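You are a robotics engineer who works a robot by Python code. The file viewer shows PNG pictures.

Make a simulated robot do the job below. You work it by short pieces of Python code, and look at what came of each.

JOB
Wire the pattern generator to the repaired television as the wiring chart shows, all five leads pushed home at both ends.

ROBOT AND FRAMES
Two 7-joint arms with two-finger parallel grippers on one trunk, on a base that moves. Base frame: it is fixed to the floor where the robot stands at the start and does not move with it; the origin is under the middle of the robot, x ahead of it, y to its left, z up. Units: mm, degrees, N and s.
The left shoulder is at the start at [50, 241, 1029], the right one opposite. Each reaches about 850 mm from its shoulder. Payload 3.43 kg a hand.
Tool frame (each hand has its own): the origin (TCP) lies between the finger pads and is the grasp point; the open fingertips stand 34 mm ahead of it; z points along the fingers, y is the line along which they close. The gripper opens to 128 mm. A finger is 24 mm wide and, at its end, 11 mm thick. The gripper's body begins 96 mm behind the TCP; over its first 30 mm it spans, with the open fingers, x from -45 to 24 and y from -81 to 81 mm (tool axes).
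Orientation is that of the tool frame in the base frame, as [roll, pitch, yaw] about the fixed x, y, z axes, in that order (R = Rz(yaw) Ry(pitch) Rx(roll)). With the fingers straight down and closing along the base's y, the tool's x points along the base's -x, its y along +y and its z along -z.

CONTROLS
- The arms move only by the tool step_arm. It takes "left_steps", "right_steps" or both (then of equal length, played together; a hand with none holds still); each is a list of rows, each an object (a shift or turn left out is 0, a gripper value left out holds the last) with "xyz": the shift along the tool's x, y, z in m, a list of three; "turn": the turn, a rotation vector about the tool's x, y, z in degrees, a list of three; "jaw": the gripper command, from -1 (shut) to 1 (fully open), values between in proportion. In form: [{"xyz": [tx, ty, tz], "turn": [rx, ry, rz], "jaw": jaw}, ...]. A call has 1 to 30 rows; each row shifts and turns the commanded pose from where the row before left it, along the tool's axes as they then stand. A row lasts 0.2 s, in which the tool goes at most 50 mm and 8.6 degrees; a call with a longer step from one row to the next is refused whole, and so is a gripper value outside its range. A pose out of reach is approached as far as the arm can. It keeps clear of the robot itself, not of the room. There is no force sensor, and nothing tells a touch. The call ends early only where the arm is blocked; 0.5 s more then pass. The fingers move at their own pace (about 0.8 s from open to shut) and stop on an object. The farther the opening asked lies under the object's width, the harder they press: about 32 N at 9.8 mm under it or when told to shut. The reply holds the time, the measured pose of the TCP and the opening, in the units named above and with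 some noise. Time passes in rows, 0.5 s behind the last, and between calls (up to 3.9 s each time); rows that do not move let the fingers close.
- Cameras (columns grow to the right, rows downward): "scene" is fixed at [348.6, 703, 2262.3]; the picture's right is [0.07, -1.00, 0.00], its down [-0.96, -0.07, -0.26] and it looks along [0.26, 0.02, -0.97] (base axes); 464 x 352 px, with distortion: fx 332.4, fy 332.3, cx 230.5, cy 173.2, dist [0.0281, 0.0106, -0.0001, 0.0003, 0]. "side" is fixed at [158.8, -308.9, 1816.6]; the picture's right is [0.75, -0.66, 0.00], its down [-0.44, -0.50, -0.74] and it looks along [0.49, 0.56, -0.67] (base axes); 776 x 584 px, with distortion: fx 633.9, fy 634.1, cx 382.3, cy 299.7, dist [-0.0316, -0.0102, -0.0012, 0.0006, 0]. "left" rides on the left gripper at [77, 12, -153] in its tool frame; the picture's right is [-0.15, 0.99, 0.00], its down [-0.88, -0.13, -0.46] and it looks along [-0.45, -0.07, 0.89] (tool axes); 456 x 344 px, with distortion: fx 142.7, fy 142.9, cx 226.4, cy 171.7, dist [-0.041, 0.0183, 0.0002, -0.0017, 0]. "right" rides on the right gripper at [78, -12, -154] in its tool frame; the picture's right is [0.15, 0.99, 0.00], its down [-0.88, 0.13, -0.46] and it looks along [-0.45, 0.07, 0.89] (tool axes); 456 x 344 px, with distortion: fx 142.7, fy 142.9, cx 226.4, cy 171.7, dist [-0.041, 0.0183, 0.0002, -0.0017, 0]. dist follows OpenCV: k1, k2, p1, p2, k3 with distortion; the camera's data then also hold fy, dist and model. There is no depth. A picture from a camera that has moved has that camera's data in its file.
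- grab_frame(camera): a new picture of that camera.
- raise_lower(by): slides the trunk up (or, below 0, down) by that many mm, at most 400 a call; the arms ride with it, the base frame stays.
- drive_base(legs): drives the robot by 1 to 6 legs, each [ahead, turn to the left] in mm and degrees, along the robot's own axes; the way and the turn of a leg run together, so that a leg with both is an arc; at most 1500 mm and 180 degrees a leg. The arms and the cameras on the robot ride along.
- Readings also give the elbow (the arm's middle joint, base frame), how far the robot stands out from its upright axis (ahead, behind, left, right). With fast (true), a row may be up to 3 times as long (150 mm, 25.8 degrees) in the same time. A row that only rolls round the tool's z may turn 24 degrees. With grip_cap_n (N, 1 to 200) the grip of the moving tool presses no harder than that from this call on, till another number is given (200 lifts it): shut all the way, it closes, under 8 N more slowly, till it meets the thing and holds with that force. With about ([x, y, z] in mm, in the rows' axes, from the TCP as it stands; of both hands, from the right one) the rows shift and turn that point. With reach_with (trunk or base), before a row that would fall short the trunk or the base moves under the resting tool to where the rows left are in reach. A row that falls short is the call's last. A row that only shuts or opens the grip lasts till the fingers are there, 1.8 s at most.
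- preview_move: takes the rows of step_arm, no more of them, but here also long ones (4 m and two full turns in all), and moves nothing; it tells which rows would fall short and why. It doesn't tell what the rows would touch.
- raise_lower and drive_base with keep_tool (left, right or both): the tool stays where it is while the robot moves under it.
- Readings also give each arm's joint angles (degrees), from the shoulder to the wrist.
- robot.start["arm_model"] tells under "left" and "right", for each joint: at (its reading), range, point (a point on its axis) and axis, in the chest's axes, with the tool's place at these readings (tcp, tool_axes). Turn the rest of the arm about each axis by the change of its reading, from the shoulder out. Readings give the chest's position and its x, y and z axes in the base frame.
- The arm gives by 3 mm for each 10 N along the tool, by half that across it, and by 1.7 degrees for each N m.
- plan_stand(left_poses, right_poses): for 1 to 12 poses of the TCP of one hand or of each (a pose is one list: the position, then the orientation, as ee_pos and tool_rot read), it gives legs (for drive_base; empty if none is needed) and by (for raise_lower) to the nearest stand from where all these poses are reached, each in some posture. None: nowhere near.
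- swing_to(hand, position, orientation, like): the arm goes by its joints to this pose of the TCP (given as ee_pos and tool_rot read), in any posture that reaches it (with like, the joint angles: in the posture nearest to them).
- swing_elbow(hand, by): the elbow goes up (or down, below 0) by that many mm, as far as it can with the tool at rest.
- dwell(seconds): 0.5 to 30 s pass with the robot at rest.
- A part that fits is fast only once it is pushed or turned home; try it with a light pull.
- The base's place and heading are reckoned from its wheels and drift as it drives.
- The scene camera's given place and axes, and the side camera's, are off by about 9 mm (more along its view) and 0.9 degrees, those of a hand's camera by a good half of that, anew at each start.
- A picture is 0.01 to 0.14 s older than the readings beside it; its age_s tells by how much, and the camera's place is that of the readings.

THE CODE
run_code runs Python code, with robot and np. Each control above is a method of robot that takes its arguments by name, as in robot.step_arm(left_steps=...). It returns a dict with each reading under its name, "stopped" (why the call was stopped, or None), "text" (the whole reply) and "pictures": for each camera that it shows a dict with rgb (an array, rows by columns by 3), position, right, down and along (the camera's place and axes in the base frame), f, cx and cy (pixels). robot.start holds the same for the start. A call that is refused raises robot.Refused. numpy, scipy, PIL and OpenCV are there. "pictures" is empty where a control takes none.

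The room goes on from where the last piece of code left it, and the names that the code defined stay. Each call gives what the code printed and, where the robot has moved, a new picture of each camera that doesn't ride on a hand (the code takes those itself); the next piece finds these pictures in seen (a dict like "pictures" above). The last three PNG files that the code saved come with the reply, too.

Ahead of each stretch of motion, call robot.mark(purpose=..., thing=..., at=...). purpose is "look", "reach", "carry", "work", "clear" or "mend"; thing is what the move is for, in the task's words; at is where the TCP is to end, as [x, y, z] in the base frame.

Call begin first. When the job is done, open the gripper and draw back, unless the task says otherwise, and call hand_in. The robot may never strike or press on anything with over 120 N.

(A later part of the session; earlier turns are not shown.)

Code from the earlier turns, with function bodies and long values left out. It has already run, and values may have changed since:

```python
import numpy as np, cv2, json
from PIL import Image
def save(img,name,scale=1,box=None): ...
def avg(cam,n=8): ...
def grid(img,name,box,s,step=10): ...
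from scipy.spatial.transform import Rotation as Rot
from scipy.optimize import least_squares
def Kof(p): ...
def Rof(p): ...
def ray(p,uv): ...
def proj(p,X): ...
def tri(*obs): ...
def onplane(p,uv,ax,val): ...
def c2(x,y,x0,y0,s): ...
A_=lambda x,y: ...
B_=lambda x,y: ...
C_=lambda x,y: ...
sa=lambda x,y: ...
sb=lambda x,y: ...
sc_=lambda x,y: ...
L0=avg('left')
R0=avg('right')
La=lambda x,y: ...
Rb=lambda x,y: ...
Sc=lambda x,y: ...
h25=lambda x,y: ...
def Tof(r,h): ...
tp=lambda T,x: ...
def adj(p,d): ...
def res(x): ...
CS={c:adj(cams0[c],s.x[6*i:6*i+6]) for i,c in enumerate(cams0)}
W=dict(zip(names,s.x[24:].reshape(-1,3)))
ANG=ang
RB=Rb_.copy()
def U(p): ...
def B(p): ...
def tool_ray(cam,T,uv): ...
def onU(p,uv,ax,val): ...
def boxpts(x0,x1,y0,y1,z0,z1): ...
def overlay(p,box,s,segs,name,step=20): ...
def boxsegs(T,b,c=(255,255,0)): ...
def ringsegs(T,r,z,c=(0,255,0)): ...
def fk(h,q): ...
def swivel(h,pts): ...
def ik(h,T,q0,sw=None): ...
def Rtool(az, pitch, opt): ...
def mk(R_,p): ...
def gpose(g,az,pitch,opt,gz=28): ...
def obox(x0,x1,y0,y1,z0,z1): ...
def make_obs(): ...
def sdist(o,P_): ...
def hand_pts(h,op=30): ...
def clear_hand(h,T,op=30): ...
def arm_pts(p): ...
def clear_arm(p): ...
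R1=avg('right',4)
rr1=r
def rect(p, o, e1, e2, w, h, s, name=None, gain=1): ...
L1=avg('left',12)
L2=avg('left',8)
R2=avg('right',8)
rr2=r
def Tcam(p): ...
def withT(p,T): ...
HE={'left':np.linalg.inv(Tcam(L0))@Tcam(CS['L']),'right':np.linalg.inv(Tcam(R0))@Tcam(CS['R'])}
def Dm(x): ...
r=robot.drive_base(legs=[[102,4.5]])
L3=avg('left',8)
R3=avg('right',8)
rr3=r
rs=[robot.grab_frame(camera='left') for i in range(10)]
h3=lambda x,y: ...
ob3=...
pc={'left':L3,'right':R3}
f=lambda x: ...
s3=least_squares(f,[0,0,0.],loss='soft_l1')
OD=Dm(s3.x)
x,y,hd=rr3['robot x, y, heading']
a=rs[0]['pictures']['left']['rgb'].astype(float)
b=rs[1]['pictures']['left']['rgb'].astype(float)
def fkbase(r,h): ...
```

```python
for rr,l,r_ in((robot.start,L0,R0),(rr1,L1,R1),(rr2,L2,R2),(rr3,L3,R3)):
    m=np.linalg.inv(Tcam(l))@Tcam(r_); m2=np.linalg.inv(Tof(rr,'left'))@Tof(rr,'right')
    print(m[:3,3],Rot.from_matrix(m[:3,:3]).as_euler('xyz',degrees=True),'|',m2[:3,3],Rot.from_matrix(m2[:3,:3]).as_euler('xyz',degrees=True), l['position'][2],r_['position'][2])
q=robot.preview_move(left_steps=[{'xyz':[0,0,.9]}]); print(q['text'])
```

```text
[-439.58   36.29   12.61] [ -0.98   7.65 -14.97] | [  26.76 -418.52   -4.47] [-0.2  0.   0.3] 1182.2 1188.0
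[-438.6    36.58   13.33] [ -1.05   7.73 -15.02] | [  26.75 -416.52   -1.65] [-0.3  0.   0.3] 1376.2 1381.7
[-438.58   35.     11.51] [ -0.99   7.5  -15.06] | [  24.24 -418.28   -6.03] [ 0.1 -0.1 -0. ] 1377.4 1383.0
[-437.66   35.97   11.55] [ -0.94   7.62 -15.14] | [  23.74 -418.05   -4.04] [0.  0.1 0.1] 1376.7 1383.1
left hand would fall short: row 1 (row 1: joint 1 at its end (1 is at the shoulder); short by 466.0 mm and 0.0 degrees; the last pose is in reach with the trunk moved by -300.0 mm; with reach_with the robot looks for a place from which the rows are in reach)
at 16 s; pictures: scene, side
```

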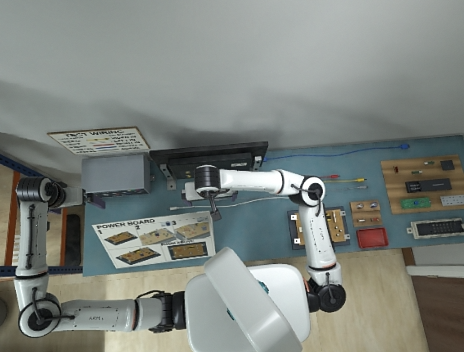

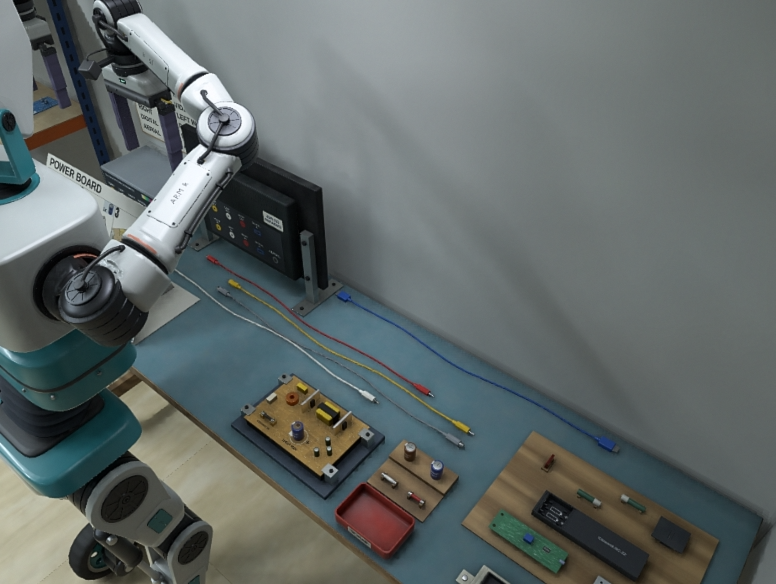

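```python
from scipy.interpolate import CubicSpline, PchipInterpolator
from scipy.spatial.transform import RotationSpline, Slerp
M=mk(RB.T,[0,0,0])@OD; Mi=np.linalg.inv(M)      # odometry frame -> bench frame (u to the wall, v to the left)
inv=np.linalg.inv
WB={k:U(v) for k,v in W.items()}
def tob(p): return withT(p,mk(RB.T,[0,0,0])@Tcam(p))
FIX={'scene':tob(CS['sc']),'side':tob(CS['sd'])}
NOM={}
for h,sg in(('left',1),('right',-1)):
    NOM[h]=mk(Rot.from_euler('xyz',[-27.09,0,90+8.5*sg],degrees=True).as_matrix(),[77.0 if sg>0 else 78.,11.6*sg,-153. if sg>0 else -153.7])
HEC={h:NOM[h]@HE[h] for h in NOM}   # camera in tool frame, corrected
LR=rr3; SH={}
def pavg(Ts,w=None):
    w=np.ones(len(Ts)) if w is None else np.array(w,float)
    return mk(Rot.from_matrix([T[:3,:3] for T in Ts]).mean(w).as_matrix(),np.average([T[:3,3] for T in Ts],0,w))
def meas(h):
    p=robot.grab_frame(camera=h)['pictures'][h]
    return M@pavg([Tof(LR,h),Tcam(p)@inv(NOM[h])],[1,1.5])
def snap(h,name,n=8):
    p=avg(h,n)
    if h in FIX: q=dict(FIX[h]); q['rgb']=p['rgb']; q['h']=h
    else:
        T=M@pavg([Tof(LR,h),Tcam(p)@inv(NOM[h])],[1,1.5]); q=withT(p,T@HEC[h]); q['T']=T; q['h']=h; q['op']=LR[h+'_opening']; q['cmd']=CMD[h].copy()
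    SH[name]=q; return q
def chest(): return M@mk(Rot.from_matrix(np.array(LR['chest axes']).T).as_matrix(),LR['chest position'])
def dpose(A,B_): return np.r_[B_[:3,3]-A[:3,3],np.degrees(Rot.from_matrix(B_[:3,:3]@A[:3,:3].T).as_rotvec())]
CMD={h:meas(h) for h in('left','right')}
def status():
    C=chest(); print('t',LR['t'],'stopped',LR['stopped'],'chest',C[:3,3],[ (k,LR[k]) for k in LR if k not in rr3])
    for h in('left','right'):
        T=meas(h); q=np.array(LR[h+'_joint angles']); p=fk(h,q)[1]
        print(h,T[:3,3],'err',dpose(CMD[h],T),'op',LR[h+'_opening'],'\n   q',q,'sw',round(swivel(h,p)),clear_arm(tp(C,p)),clear_hand(h,T,LR[h+'_opening']))
def topose(T):
    A=Mi@T; return A[:3,3].tolist(),Rot.from_matrix(A[:3,:3]).as_euler('xyz',degrees=True).tolist()
def mark(purpose,thing,T): robot.mark(purpose=purpose,thing=thing,at=[round(x,1) for x in topose(T)[0]])
def jaw(mm): return float(np.clip(mm/64-1,-1,1))
def curve(Ts):
    ps=np.array([T[:3,3] for T in Ts]); Rs=Rot.from_matrix([T[:3,:3] for T in Ts])
    d=[max(np.linalg.norm(ps[i+1]-ps[i]),5.8*np.degrees((Rs[i].inv()*Rs[i+1]).magnitude()),1e-3) for i in range(len(Ts)-1)]
    s=np.r_[0,np.cumsum(d)]; P_=PchipInterpolator(s,ps) if len(Ts)>2 else (lambda t:ps[0]+(ps[1]-ps[0])*t/s[-1]); S=Slerp(s,Rs)
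    return (lambda t:mk(S(min(t,1)*s[-1]).as_matrix(),P_(min(t,1)*s[-1]))),s[-1]
def ease(n,k=2):
    w=np.ones(n)
    for i in range(min(k,n//2)): w[i]=w[-1-i]=(i+1)/(k+1)
    return np.cumsum(w)/w.sum()
def plan(h,Ts,step=40,n=None):
    f,Ln=curve([CMD[h]]+list(Ts)); n=n or max(1,int(np.ceil(Ln/step))+(2 if Ln>step else 0))
    while True:
        Q=[CMD[h]]+[f(t) for t in ease(n)]; D=np.array([dpose(a,b) for a,b in zip(Q,Q[1:])])
        if np.linalg.norm(D[:,:3],axis=1).max()<49 and np.linalg.norm(D[:,3:],axis=1).max()<8.5: return Q[1:]
        n+=1
def torows(h,Q,j=None):
    rows=[]; a=CMD[h]
    for i,b in enumerate(Q):
        d=inv(a)@b; row={'xyz':(d[:3,3]/1000).tolist(),'turn':np.degrees(Rot.from_matrix(d[:3,:3]).as_rotvec()).tolist()}
        if j and i in j: row['jaw']=jaw(j[i])
        rows.append(row); a=b
    return rows
def run(left=None,right=None,lj=None,rj=None,dry=False,**kw):
    global LR
    Q={h:list(q) for h,q in(('left',left),('right',right)) if q is not None}; n=max(len(q) for q in Q.values())
    for h in Q: Q[h]+=[Q[h][-1]]*(n-len(Q[h]))
    rows={h+'_steps':torows(h,Q[h],lj if h=='left' else rj) for h in Q}
    if dry:
        for h in Q: print(h,n,'rows; least clearance',min(clear_hand(h,T,(lj if h=='left' else rj or {0:30}).get(0,30) if (lj if h=='left' else True) else 30) for T in Q[h]))
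        print(robot.preview_move(**{k:v[:30] for k,v in rows.items()})['text']); return
    for i in range(0,n,30):
        LR=robot.step_arm(**{k:v[i:i+30] for k,v in rows.items()},**kw)
        if LR['stopped']: print('STOPPED',LR['text']); break
    for h in Q: CMD[h]=Q[h][-1].copy()
def shift(T,d): A=T.copy(); A[:3,3]+=d; return A
GR=np.array([-3,0,30.6]); PR=22
def rp(g,az,pitch=PR): R_=Rtool(az,pitch,'B'); return mk(R_,np.array(g,float)-R_@GR)
GL=np.array([0,0,27.5]); PL=-2
def lp(g,az,pitch=PL): R_=Rtool(az,pitch,'A'); return mk(R_,np.array(g,float)-R_@GL)
C=chest(); Th=rp([737,200,803+70],-88)
qh,e=ik('right',inv(C)@Th,np.array([80,50,-110,90,-110,70,120.]),28); print(qh,e)
q0=np.array(LR['right_joint angles'])
for t in np.linspace(0,1,9):
    T,p,_=fk('right',q0+(qh-q0)*t); print((C@T)[:3,3],clear_hand('right',C@T,128),clear_arm(tp(C,p)))
status()
im=rect(CS['sd'],B([860,260,803]),B([0,-1,0]),B([-1,0,0]),300,150,4.5,'a.png')
```

```text
[ 111.88   56.7  -138.2   109.4  -103.18   75.32  142.97] 4.567873118193842e-13
[ 675.16  681.92 1229.44] (133, 'sign') (251, 'wall')
[ 729.54  639.75 1197.34] (106, 'screen') (218, 'wall')
[ 775.94  585.82 1162.84] (35, 'screen') (187, 'wall')
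[ 810.56  522.64 1125.6 ] (-3, 'screen') (161, 'wall')
[ 830.34  453.71 1085.39] (50, 'screen') (143, 'wall')
[ 833.24  383.2  1042.27] (34, 'screen') (132, 'screen')
[818.28 315.74 996.68] (49, 'screen') (107, 'screen')
[785.64 256.04 949.58] (75, 'board') (124, 'screen')
[736.7  208.68 902.5 ] (1, 'board') (172, 'screen')
t 15.6 stopped None chest [ 310.77  603.13 1224.1 ] []
left [ 688.29 1099.84 1224.57] err [0. 0. 0. 0. 0. 0.] op 128.1 
   q [ -11.2  121.6   23.7   83.3  120.3 -102.5    6.5] sw 14 (239, 'wall') (130, 'sign')
right [ 675.88  682.84 1229.53] err [0. 0. 0. 0. 0. 0.] op 127.9 
   q [111.6  -3.  -69.5  76.6 -71.9 112.6 -92.7] sw -1 (251, 'wall') (133, 'sign')
at 16 s; pictures: a.png
```

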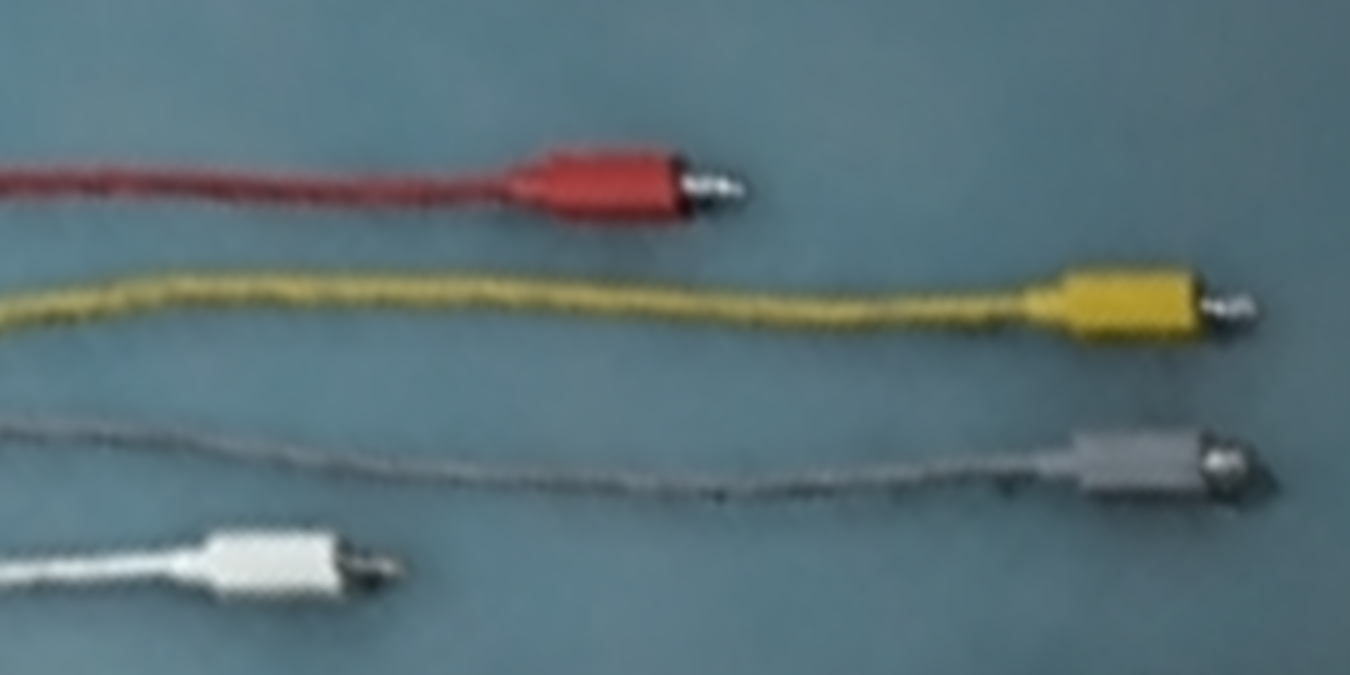

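```python
def vert(p,xaz):
    a=np.radians(xaz); x=np.array([np.cos(a),np.sin(a),0]); z=np.array([0,0,-1.]); return mk(np.c_[x,np.cross(z,x),z],p)
Th=rp([737,200,803+75],-88)
QR=plan('right',[vert([700,520,1190],95),rp([722,350,1050],5,10),Th],step=46)
Tl=lp([735,985,1110],72)
c=withT(L3,Tl@HEC['left']); print(proj(c,[[971,945,1000],[971,1030,1000],[971,945,1090],[813,1196,842],[813,996,842]]))
QL=plan('left',[Tl],n=len(QR)); print(len(QR))
run(left=QL,right=QR,lj={0:30},rj={0:30},dry=True)
```

```text
[[130.91 173.27]
 [153.53 199.66]
 [100.64 194.85]
 [233.57 191.86]
 [207.44 145.57]]
37
left 37 rows; least clearance (65, 'sign')
right 37 rows; least clearance (39, 'board')
every row is in reach
at 16 s; pictures: scene, side
```

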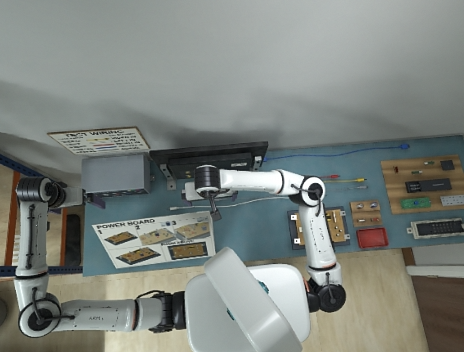

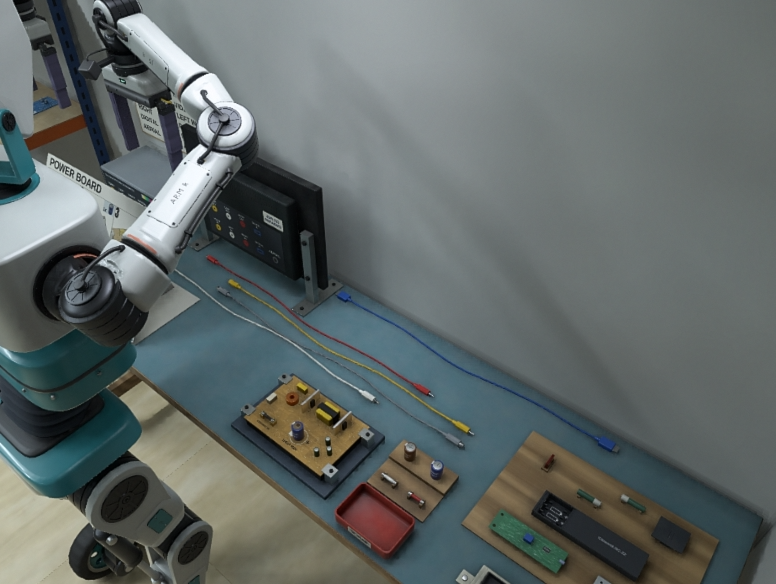

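```python
mark('reach','white lead',QR[-1])
run(left=QL[:27],right=QR[:27],lj={0:30},rj={0:30}); status()
snap('right','R4'); snap('left','L4')
ok=not LR['stopped'] and clear_arm(tp(chest(),fk('right',LR['right_joint angles'])[1]))[0]>60
if ok:
    run(left=QL[27:],right=QR[27:]); status()
    snap('right','R5'); snap('left','L5'); snap('side','S5')
    save(SH['L5']['rgb'],'l.png',3); save(SH['R5']['rgb'],'r.png',3); save(SH['R4']['rgb'],'a.png',3)
```

```text
t 21.5 stopped None chest [ 311.3   603.24 1224.1 ] [("left joints allow a turn about the tool's z of", [250.0, -110.0]), ("right joints allow a turn about the tool's z of", [90.0, -250.0])]
left [ 722.   1015.72 1159.98] err [-1.21  0.51  0.11  0.13 -0.05 -0.18] op 30.2 
   q [-18.4 130.8  19.4  94.2 129.5 -84.3  67.6] sw 32 (202, 'wall') (76, 'sign')
right [ 724.7   310.25 1044.13] err [ 0.39 -0.31  1.17  0.11 -0.25 -0.01] op 30.4 
   q [ 120.    67.1 -113.7  125.9  -91.4   85.7   77.3] sw 8 (243, 'screen') (150, 'board')
t 24.0 stopped None chest [ 312.61  603.83 1220.6 ] [("left joints allow a turn about the tool's z of", [270.0, -90.0]), ("right joints allow a turn about the tool's z of", [30.0, -310.0])]
left [ 735.48  986.28 1136.49] err [ 0.18  0.36 -1.    0.23  0.12 -0.1 ] op 30.2 
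   q [-23.  133.8  21.4  95.9 131.1 -79.6  89.1] sw 36 (187, 'wall') (65, 'sign')
right [737.21 209.48 908.39] err [ 0.51  0.8   0.89  0.29  0.03 -0.05] op 30.4 
   q [ 101.4   62.4 -122.2  110.  -107.3   83.9  140.2] sw 18 (171, 'screen') (40, 'board')
at 24 s; pictures: scene, side, l.png, r.png, a.png
```

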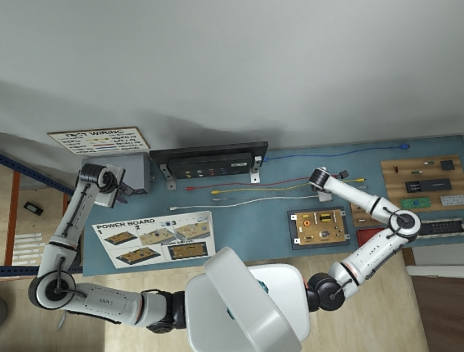

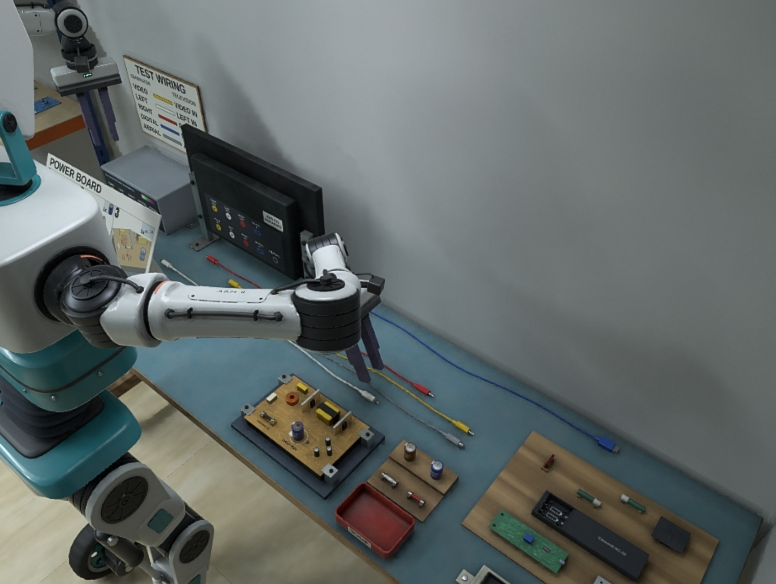

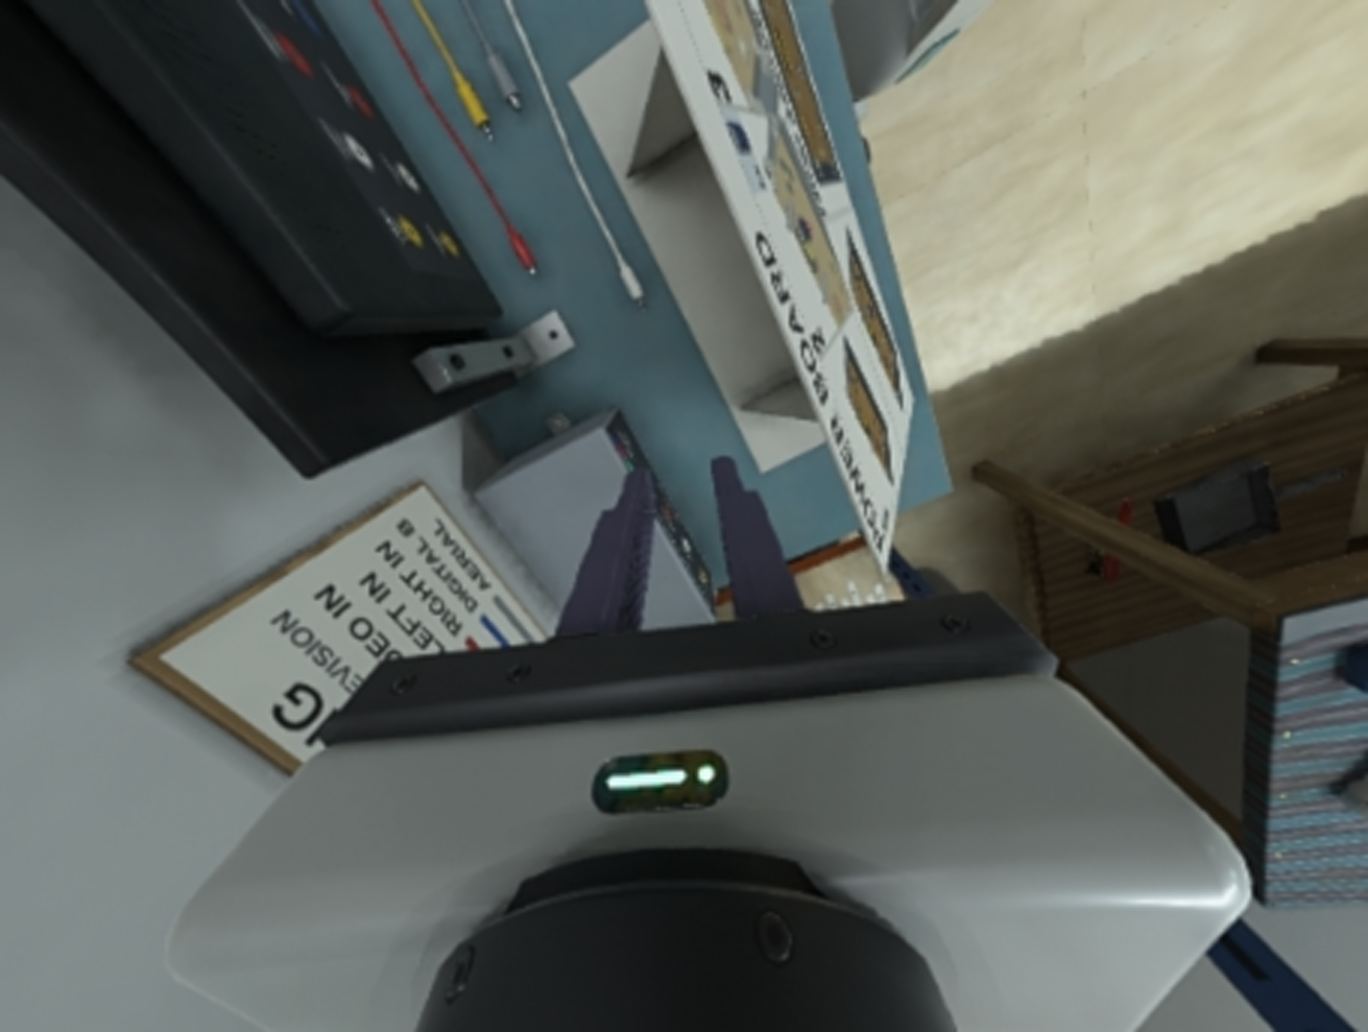

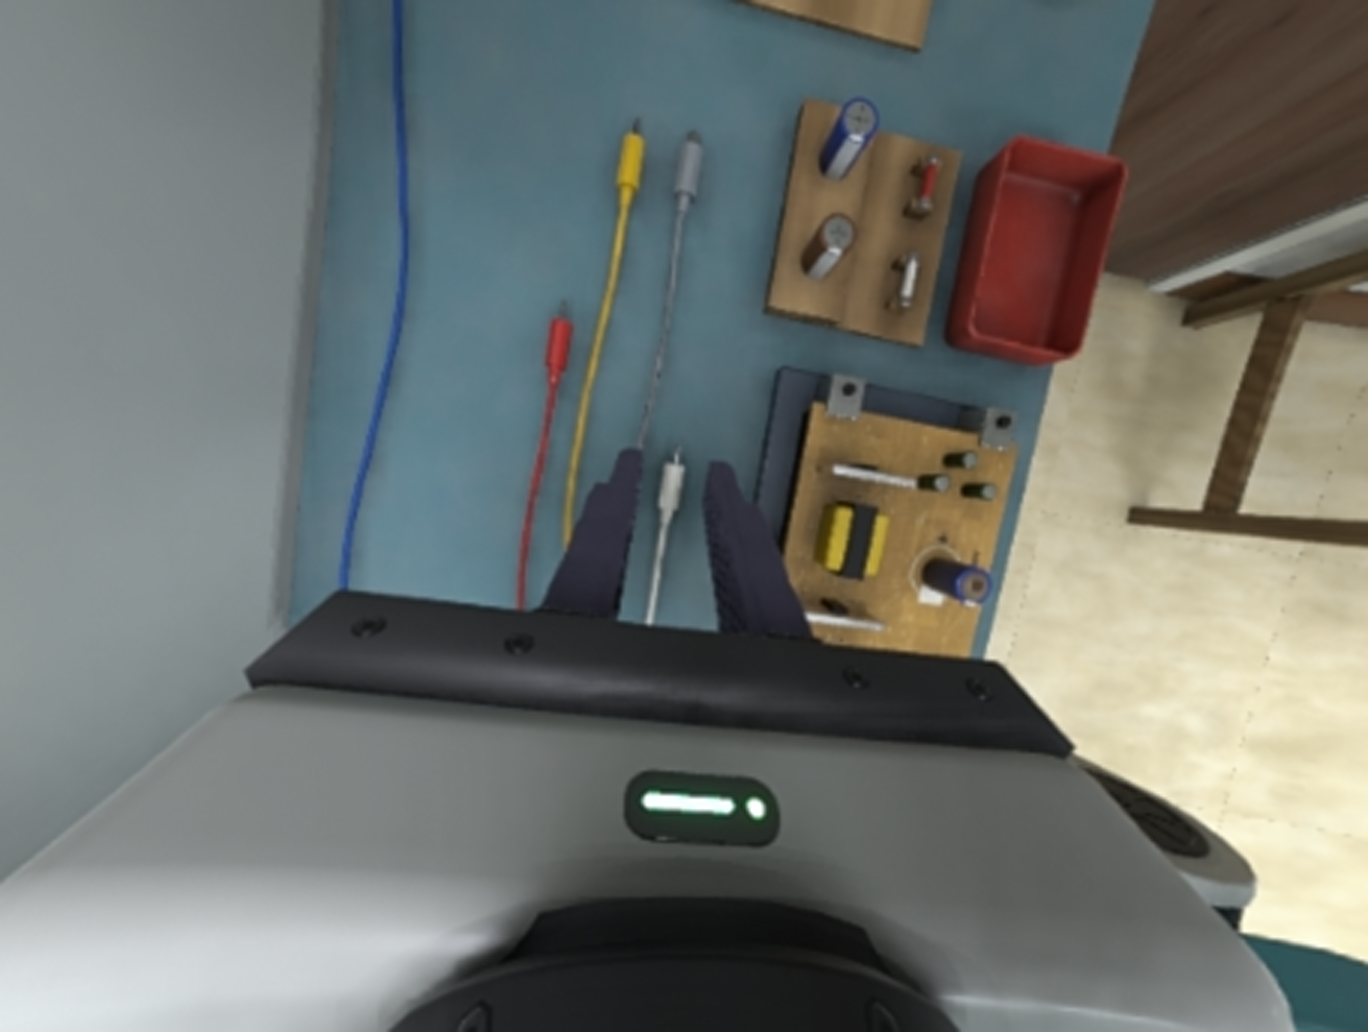

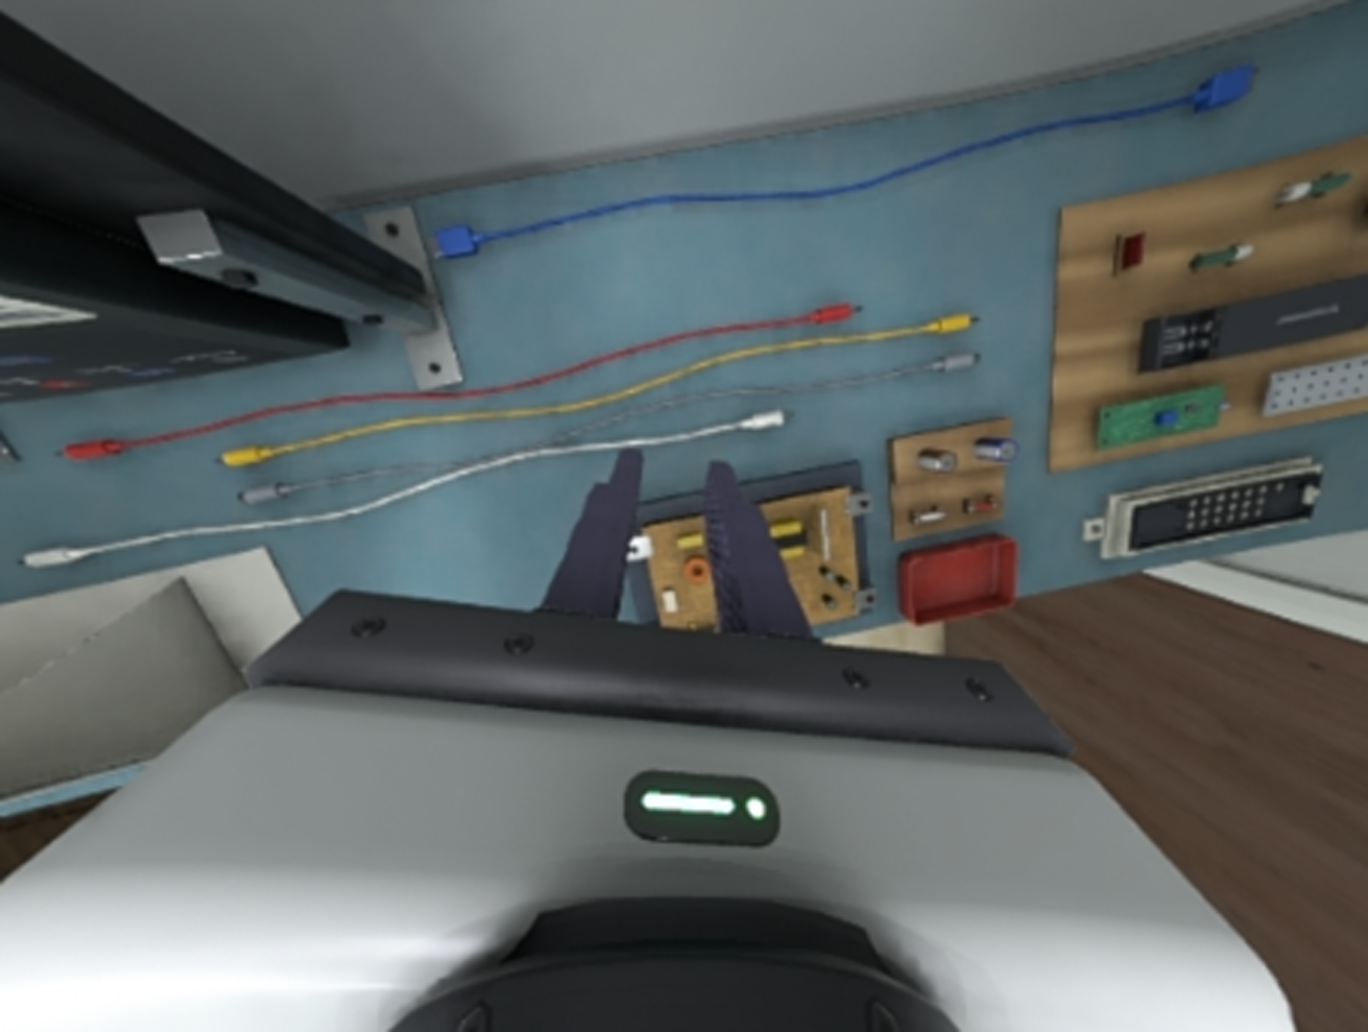

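```python
for nm,p,rr,h in(('L3',L3,rr3,'left'),('R3',R3,rr3,'right')):
    T=M@pavg([Tof(rr,h),Tcam(p)@inv(NOM[h])],[1,1.5]); q=withT(p,T@HEC[h]); q.update(T=T,h=h,op=128.); SH[nm]=q
q=dict(FIX['side']); q['h']='side'; SH['S0']=q
q=dict(FIX['scene']); q['h']='scene'; SH['C0']=q
def tiles(ims,labels,ncol,name):
    hh=max(i.shape[0] for i in ims); ww=max(i.shape[1] for i in ims); n=len(ims); out=np.zeros((-(-n//ncol)*(hh+2),ncol*(ww+2),3),np.uint8)
    for k,(i,l) in enumerate(zip(ims,labels)):
        i=i.copy(); cv2.putText(i,l,(2,11),0,.4,(255,0,255),1); y,x=k//ncol*(hh+2),k%ncol*(ww+2); out[y:y+i.shape[0],x:x+i.shape[1]]=i
    Image.fromarray(out).save(name)
grid(SH['R5']['rgb'],'a.png',(190,135,265,190),16,5)
a=rect(SH['L5'],[971,1060,1110],[0,-1,0],[0,0,-1],140,150,5)
b=rect(SH['R3'],[851,820,990],[0,-1,0],[0,0,-1],290,130,3,gain=1.6); c=rect(SH['L5'],[851,820,990],[0,-1,0],[0,0,-1],290,130,3,gain=1.6)
Image.fromarray(np.hstack([a[:750],np.vstack([b,c])[:750]])).save('b.png')
save(SH['L4']['rgb'],'l.png',3)
```

```text
at 24 s; pictures: a.png, b.png, l.png
```

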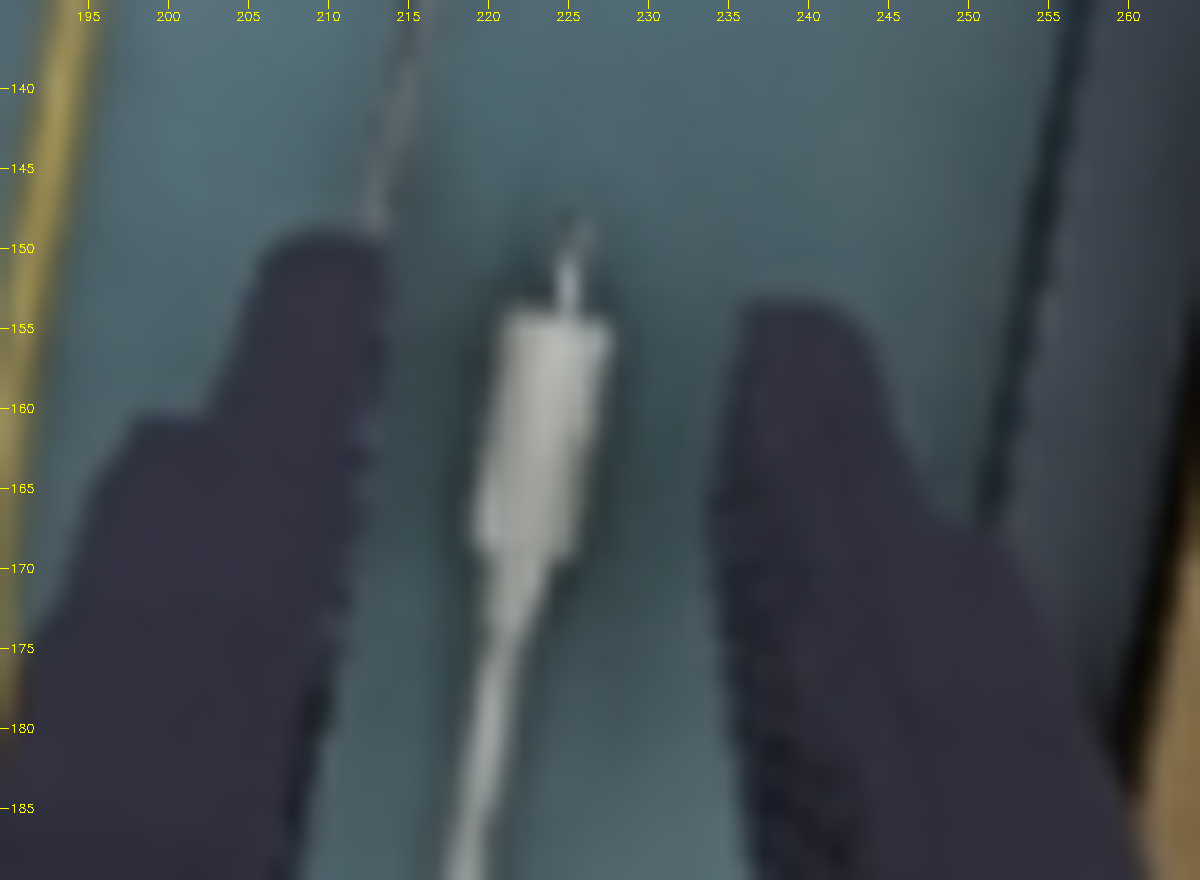

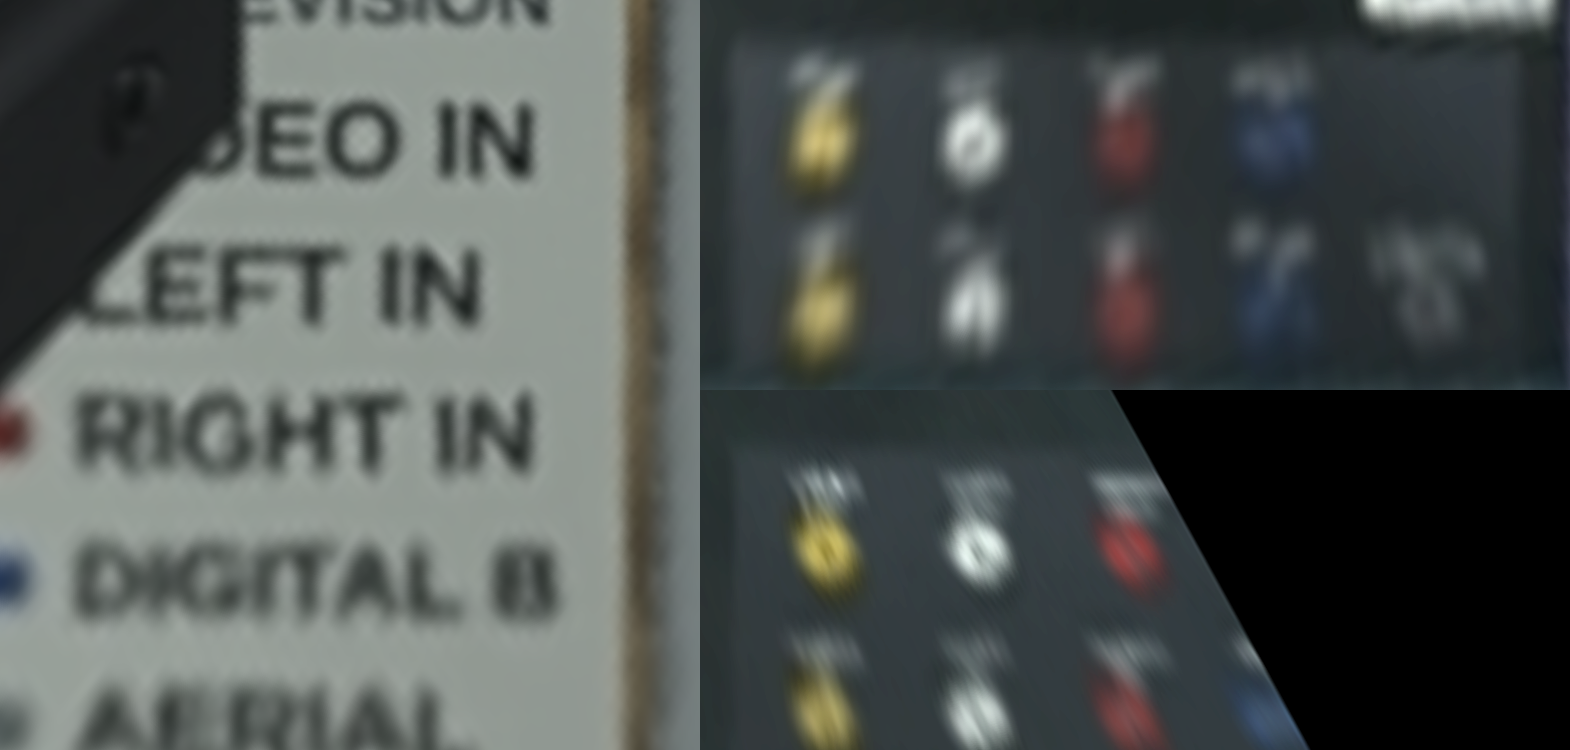

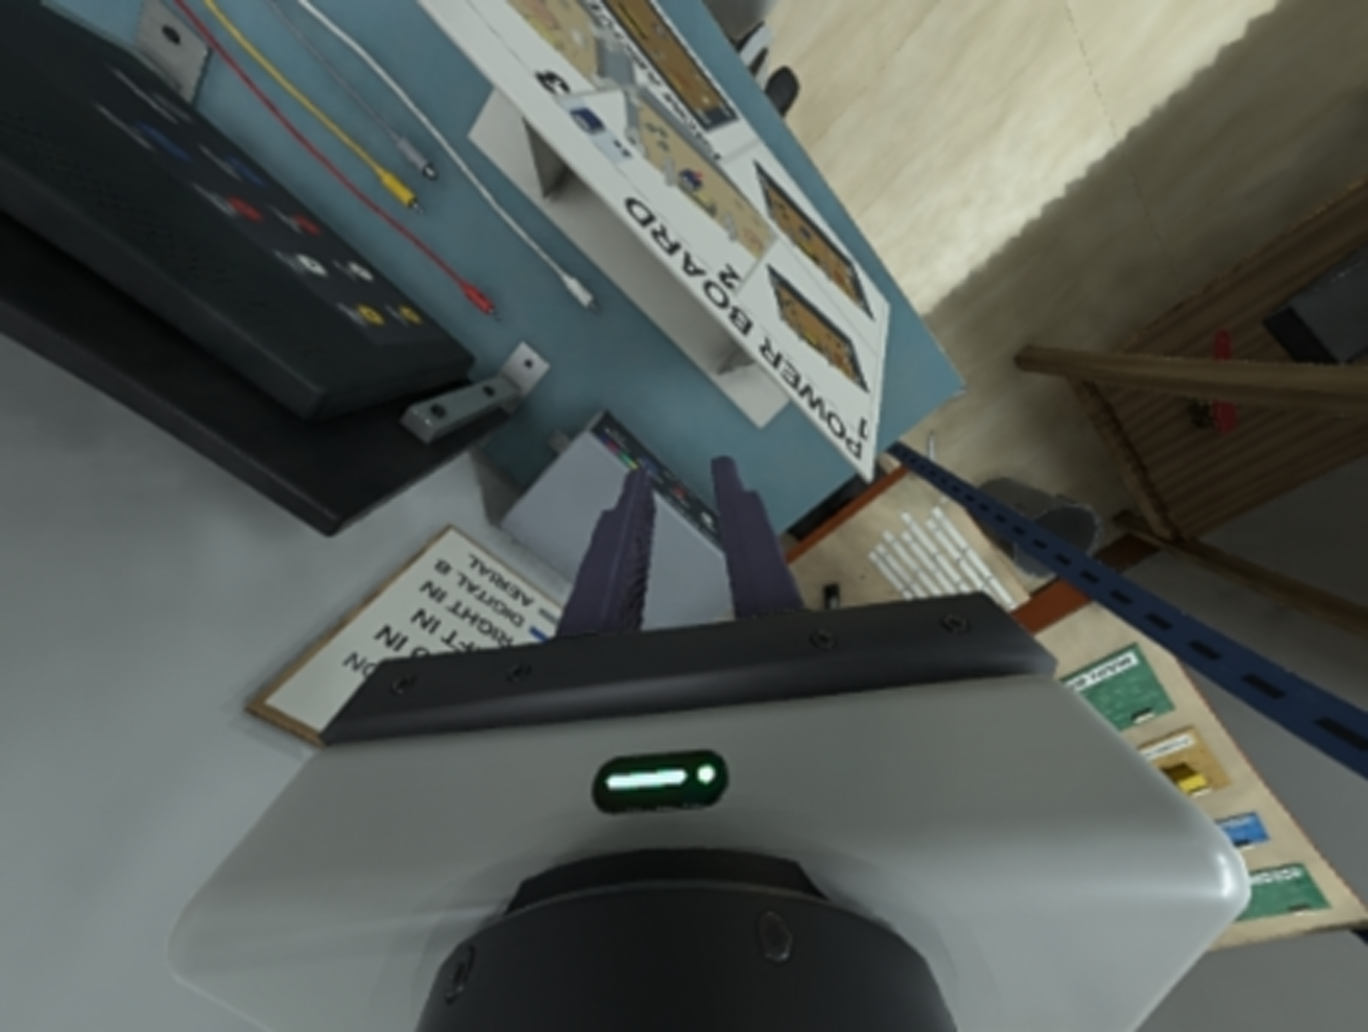

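```python
from scipy import ndimage as ndi
AA=np.linspace(0,2*np.pi,28,endpoint=False)
def disc(c,n,r):
    n=np.array(n,float); n/=np.linalg.norm(n); a=np.cross(n,[0,0,1.] if abs(n[2])<.9 else [1.,0,0]); a/=np.linalg.norm(a); b=np.cross(n,a)
    return np.array(c,float)+r*(np.outer(np.cos(AA),a)+np.outer(np.sin(AA),b))
def cyl(c0,c1,r,r1=None): n=np.array(c1,float)-c0; return np.r_[disc(c0,n,r),disc(c1,n,r if r1 is None else r1)]
def rectu(c,w,h): return np.array(c,float)+np.array([[0,a*w/2,b*h/2] for a in(-1,1) for b in(-1,1)])
SS=8
def cover(p,pts,x0,y0,w,h):
    q=((proj(p,pts)-[x0,y0]+.5)*SS-.5); hull=cv2.convexHull(np.round(q*16).astype(np.int32)); im=np.zeros((h*SS,w*SS),np.uint8)
    cv2.fillConvexPoly(im,hull,255,cv2.LINE_8,4); return im.astype(np.float32)/255
def fitshape(p,layers,excl=(),mg=2.5,search=2.0,sig=.65,fixed=()):
    q=proj(p,np.concatenate(layers)); pad=int(mg+search+4); x0,y0=np.floor(q.min(0)).astype(int)-pad; x1,y1=np.ceil(q.max(0)).astype(int)+pad+1; w,h=x1-x0,y1-y0
    if w>200 or h>200: return None
    cov=[cover(p,l,x0,y0,w,h) for l in layers]; allc=np.max(cov,0)
    for i in range(len(cov)):
        for j in range(i+1,len(cov)): cov[i]=cov[i]*(1-cov[j])
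    wt=(ndi.distance_transform_edt(allc<.5)<mg*SS).astype(np.float32)
    for l in excl: wt*=1-cover(p,l,x0,y0,w,h)
    wt=cv2.GaussianBlur(wt,(0,0),SS*.3); cov=[cv2.GaussianBlur(c,(0,0),SS*sig) for c in cov]
    yy,xx=np.mgrid[y0:y1,x0:x1]; H,W_=p['rgb'].shape[:2]; ins=(xx>=0)&(yy>=0)&(xx<W_)&(yy<H); I=p['rgb'][np.clip(yy,0,H-1),np.clip(xx,0,W_-1)].astype(float).reshape(-1,3)
    ok=ins.ravel().astype(float)
    for l in fixed: ok*=cv2.resize(cv2.dilate(cover(p,l,x0,y0,w,h),np.ones((2*SS+1,2*SS+1),np.uint8)),(w,h),interpolation=cv2.INTER_AREA).ravel()<.1
    def samp(c,d): return ndi.map_coordinates(c,[((yy-y0+.5-d[1])*SS-.5).ravel(),((xx-x0+.5-d[0])*SS-.5).ravel()],order=1)
    def ev(d,w_):
        A=np.c_[np.array([samp(c,d) for c in cov]).T,np.ones(len(I))]; co=np.linalg.lstsq(A*w_[:,None],I*w_[:,None],rcond=None)[0]
        return ((A@co-I)*w_[:,None]).ravel(),co
    best=(-1,np.zeros(2))
    g=np.arange(-search,search+.01,.67) if search>0 else [0]
    for a in g:
        for b in g:
            w_=samp(wt,(a,b))*ok
            if w_.sum()<6: continue
            e,_=ev((a,b),w_); m=(I*w_[:,None]**2).sum(0)/(w_**2).sum(); tot=(((I-m)*w_[:,None])**2).sum(); sc=tot-(e**2).sum()
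            if sc>best[0]: best=(sc,np.array([a,b]))
    d=best[1]
    if best[0]<0: return None
    for it in range(2):
        w_=samp(wt,d)*ok; d=least_squares(lambda x:ev(x-10,w_)[0],d+10,diff_step=.005,max_nfev=12).x-10
    e,co=ev(d,w_); m=(I*w_[:,None]**2).sum(0)/(w_**2).sum(); r2=1-(e**2).sum()/(((I-m)*w_[:,None])**2).sum()
    return d,r2,co
LM={k:WB[k].copy() for k in 'footL footR tvYu tvYl tvWu tvWl tvRu tvRl tvBu tvBl tvA redL yelL greyL whiteL redR yelR greyR whiteR brNL brFL brFR screwL'.split()}
LM['whiteL']=np.array([734,865,803.]); LM['brNR']=np.array([543.6,124,835.])
for i,k in enumerate('YWRBA'): LM['gen'+k]=np.array([813,1194-48.5*i,843.])
AZ={k:(90 if k[-1]=='L' else -90) for k in 'redL yelL greyL whiteL redR yelR greyR whiteR'.split()}
def dirn(az): return np.array([np.cos(np.radians(az)),np.sin(np.radians(az)),0])
def shape(k,X=None):
    X=LM[k] if X is None else X
    if k[:2]=='tv' or k[:3]=='gen':
        ex=[rectu(X+[0,0,24],50,22)]
        if 'B' in k: return [rectu(X,25,15),rectu(X,14,5)],ex
        if k[-1]=='A': return [disc(X,[1,0,0],9),disc(X,[1,0,0],5.5)],ex
        return [disc(X,[1,0,0],10),disc(X,[1,0,0],3)],ex
    if k in AZ:
        d=dirn(AZ[k]); return [cyl(X-15*d,X-24*d,4,3),cyl(X-15*d,X+15*d,6.7)],[cyl(X+15*d,X+32*d,4),cyl(X-24*d,X-40*d,4)]
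    n=[1,0,0] if k[:5]=='screw' else [0,0,1]; n=np.array(n,float)
    return [cyl(X-n,X+n,4.2)],[]
OBS={}
def detect(fr,keys,search=2.0,store=True,thr=.6,show=None):
    p=SH[fr]; ims=[];lb=[]
    for k in keys:
        uv=proj(p,LM[k]); z=(LM[k]-p['position'])@p['along']; H,W_=p['rgb'].shape[:2]
        if z<50 or not(3<uv[0]<W_-4 and 3<uv[1]<H-4): continue
        ly,ex=shape(k); o=fitshape(p,ly,ex,search=search,mg=2.5 if len(ly)>1 else 1.5)
        if o is None: continue
        uv=uv+o[0]
        if store and o[1]>thr: OBS[fr,k]=uv
        x0,y0=np.round(uv).astype(int)-14; im=cv2.warpAffine(p['rgb'],np.array([[5,0,-5*x0+2],[0,5,-5*y0+2]],float),(145,145),flags=cv2.INTER_CUBIC)
        for l in ly: cv2.polylines(im,[cv2.convexHull(np.round(((proj(p,l)+o[0]-[x0,y0])*5+2)*16).astype(np.int32))],True,(0,255,0) if o[1]>thr else (255,0,0),1,cv2.LINE_AA,4)
        ims.append(im); lb.append('%s %s %.2f'%(fr,k,o[1]))
    if show is not None: show[0]+=ims; show[1]+=lb
TVK='tvYu tvYl tvWu tvWl tvRu tvRl tvBu tvBl tvA'.split(); GK=['gen'+k for k in 'YWRBA']; PLK=list(AZ); BR='brNL brFL brFR brNR'.split()
sh=[[],[]]
detect('R3',TVK+PLK+BR+['footL'],show=sh); detect('R4',PLK+['footR','brFR','brNR'],search=3,show=sh); detect('R5','redR yelR greyR whiteR brFR brNR'.split(),search=3,show=sh)
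detect('L3',['footR','whiteL','yelL','redL','whiteR','redR']+GK,show=sh)
detect('L4',TVK[:8]+'footL footR screwL redL yelL greyL whiteL'.split(),search=3,show=sh); detect('L5',TVK[:6]+'footL screwL redL yelL greyL whiteL genY'.split(),search=3,show=sh)
detect('S0',TVK+'footL footR screwL redL yelL greyL redR yelR greyR whiteR brFR'.split(),show=sh)
tiles(sh[0][:50],sh[1][:50],10,'a.png'); tiles(sh[0][50:],sh[1][50:],10,'b.png')
```

```text
at 24 s; pictures: a.png, b.png
```

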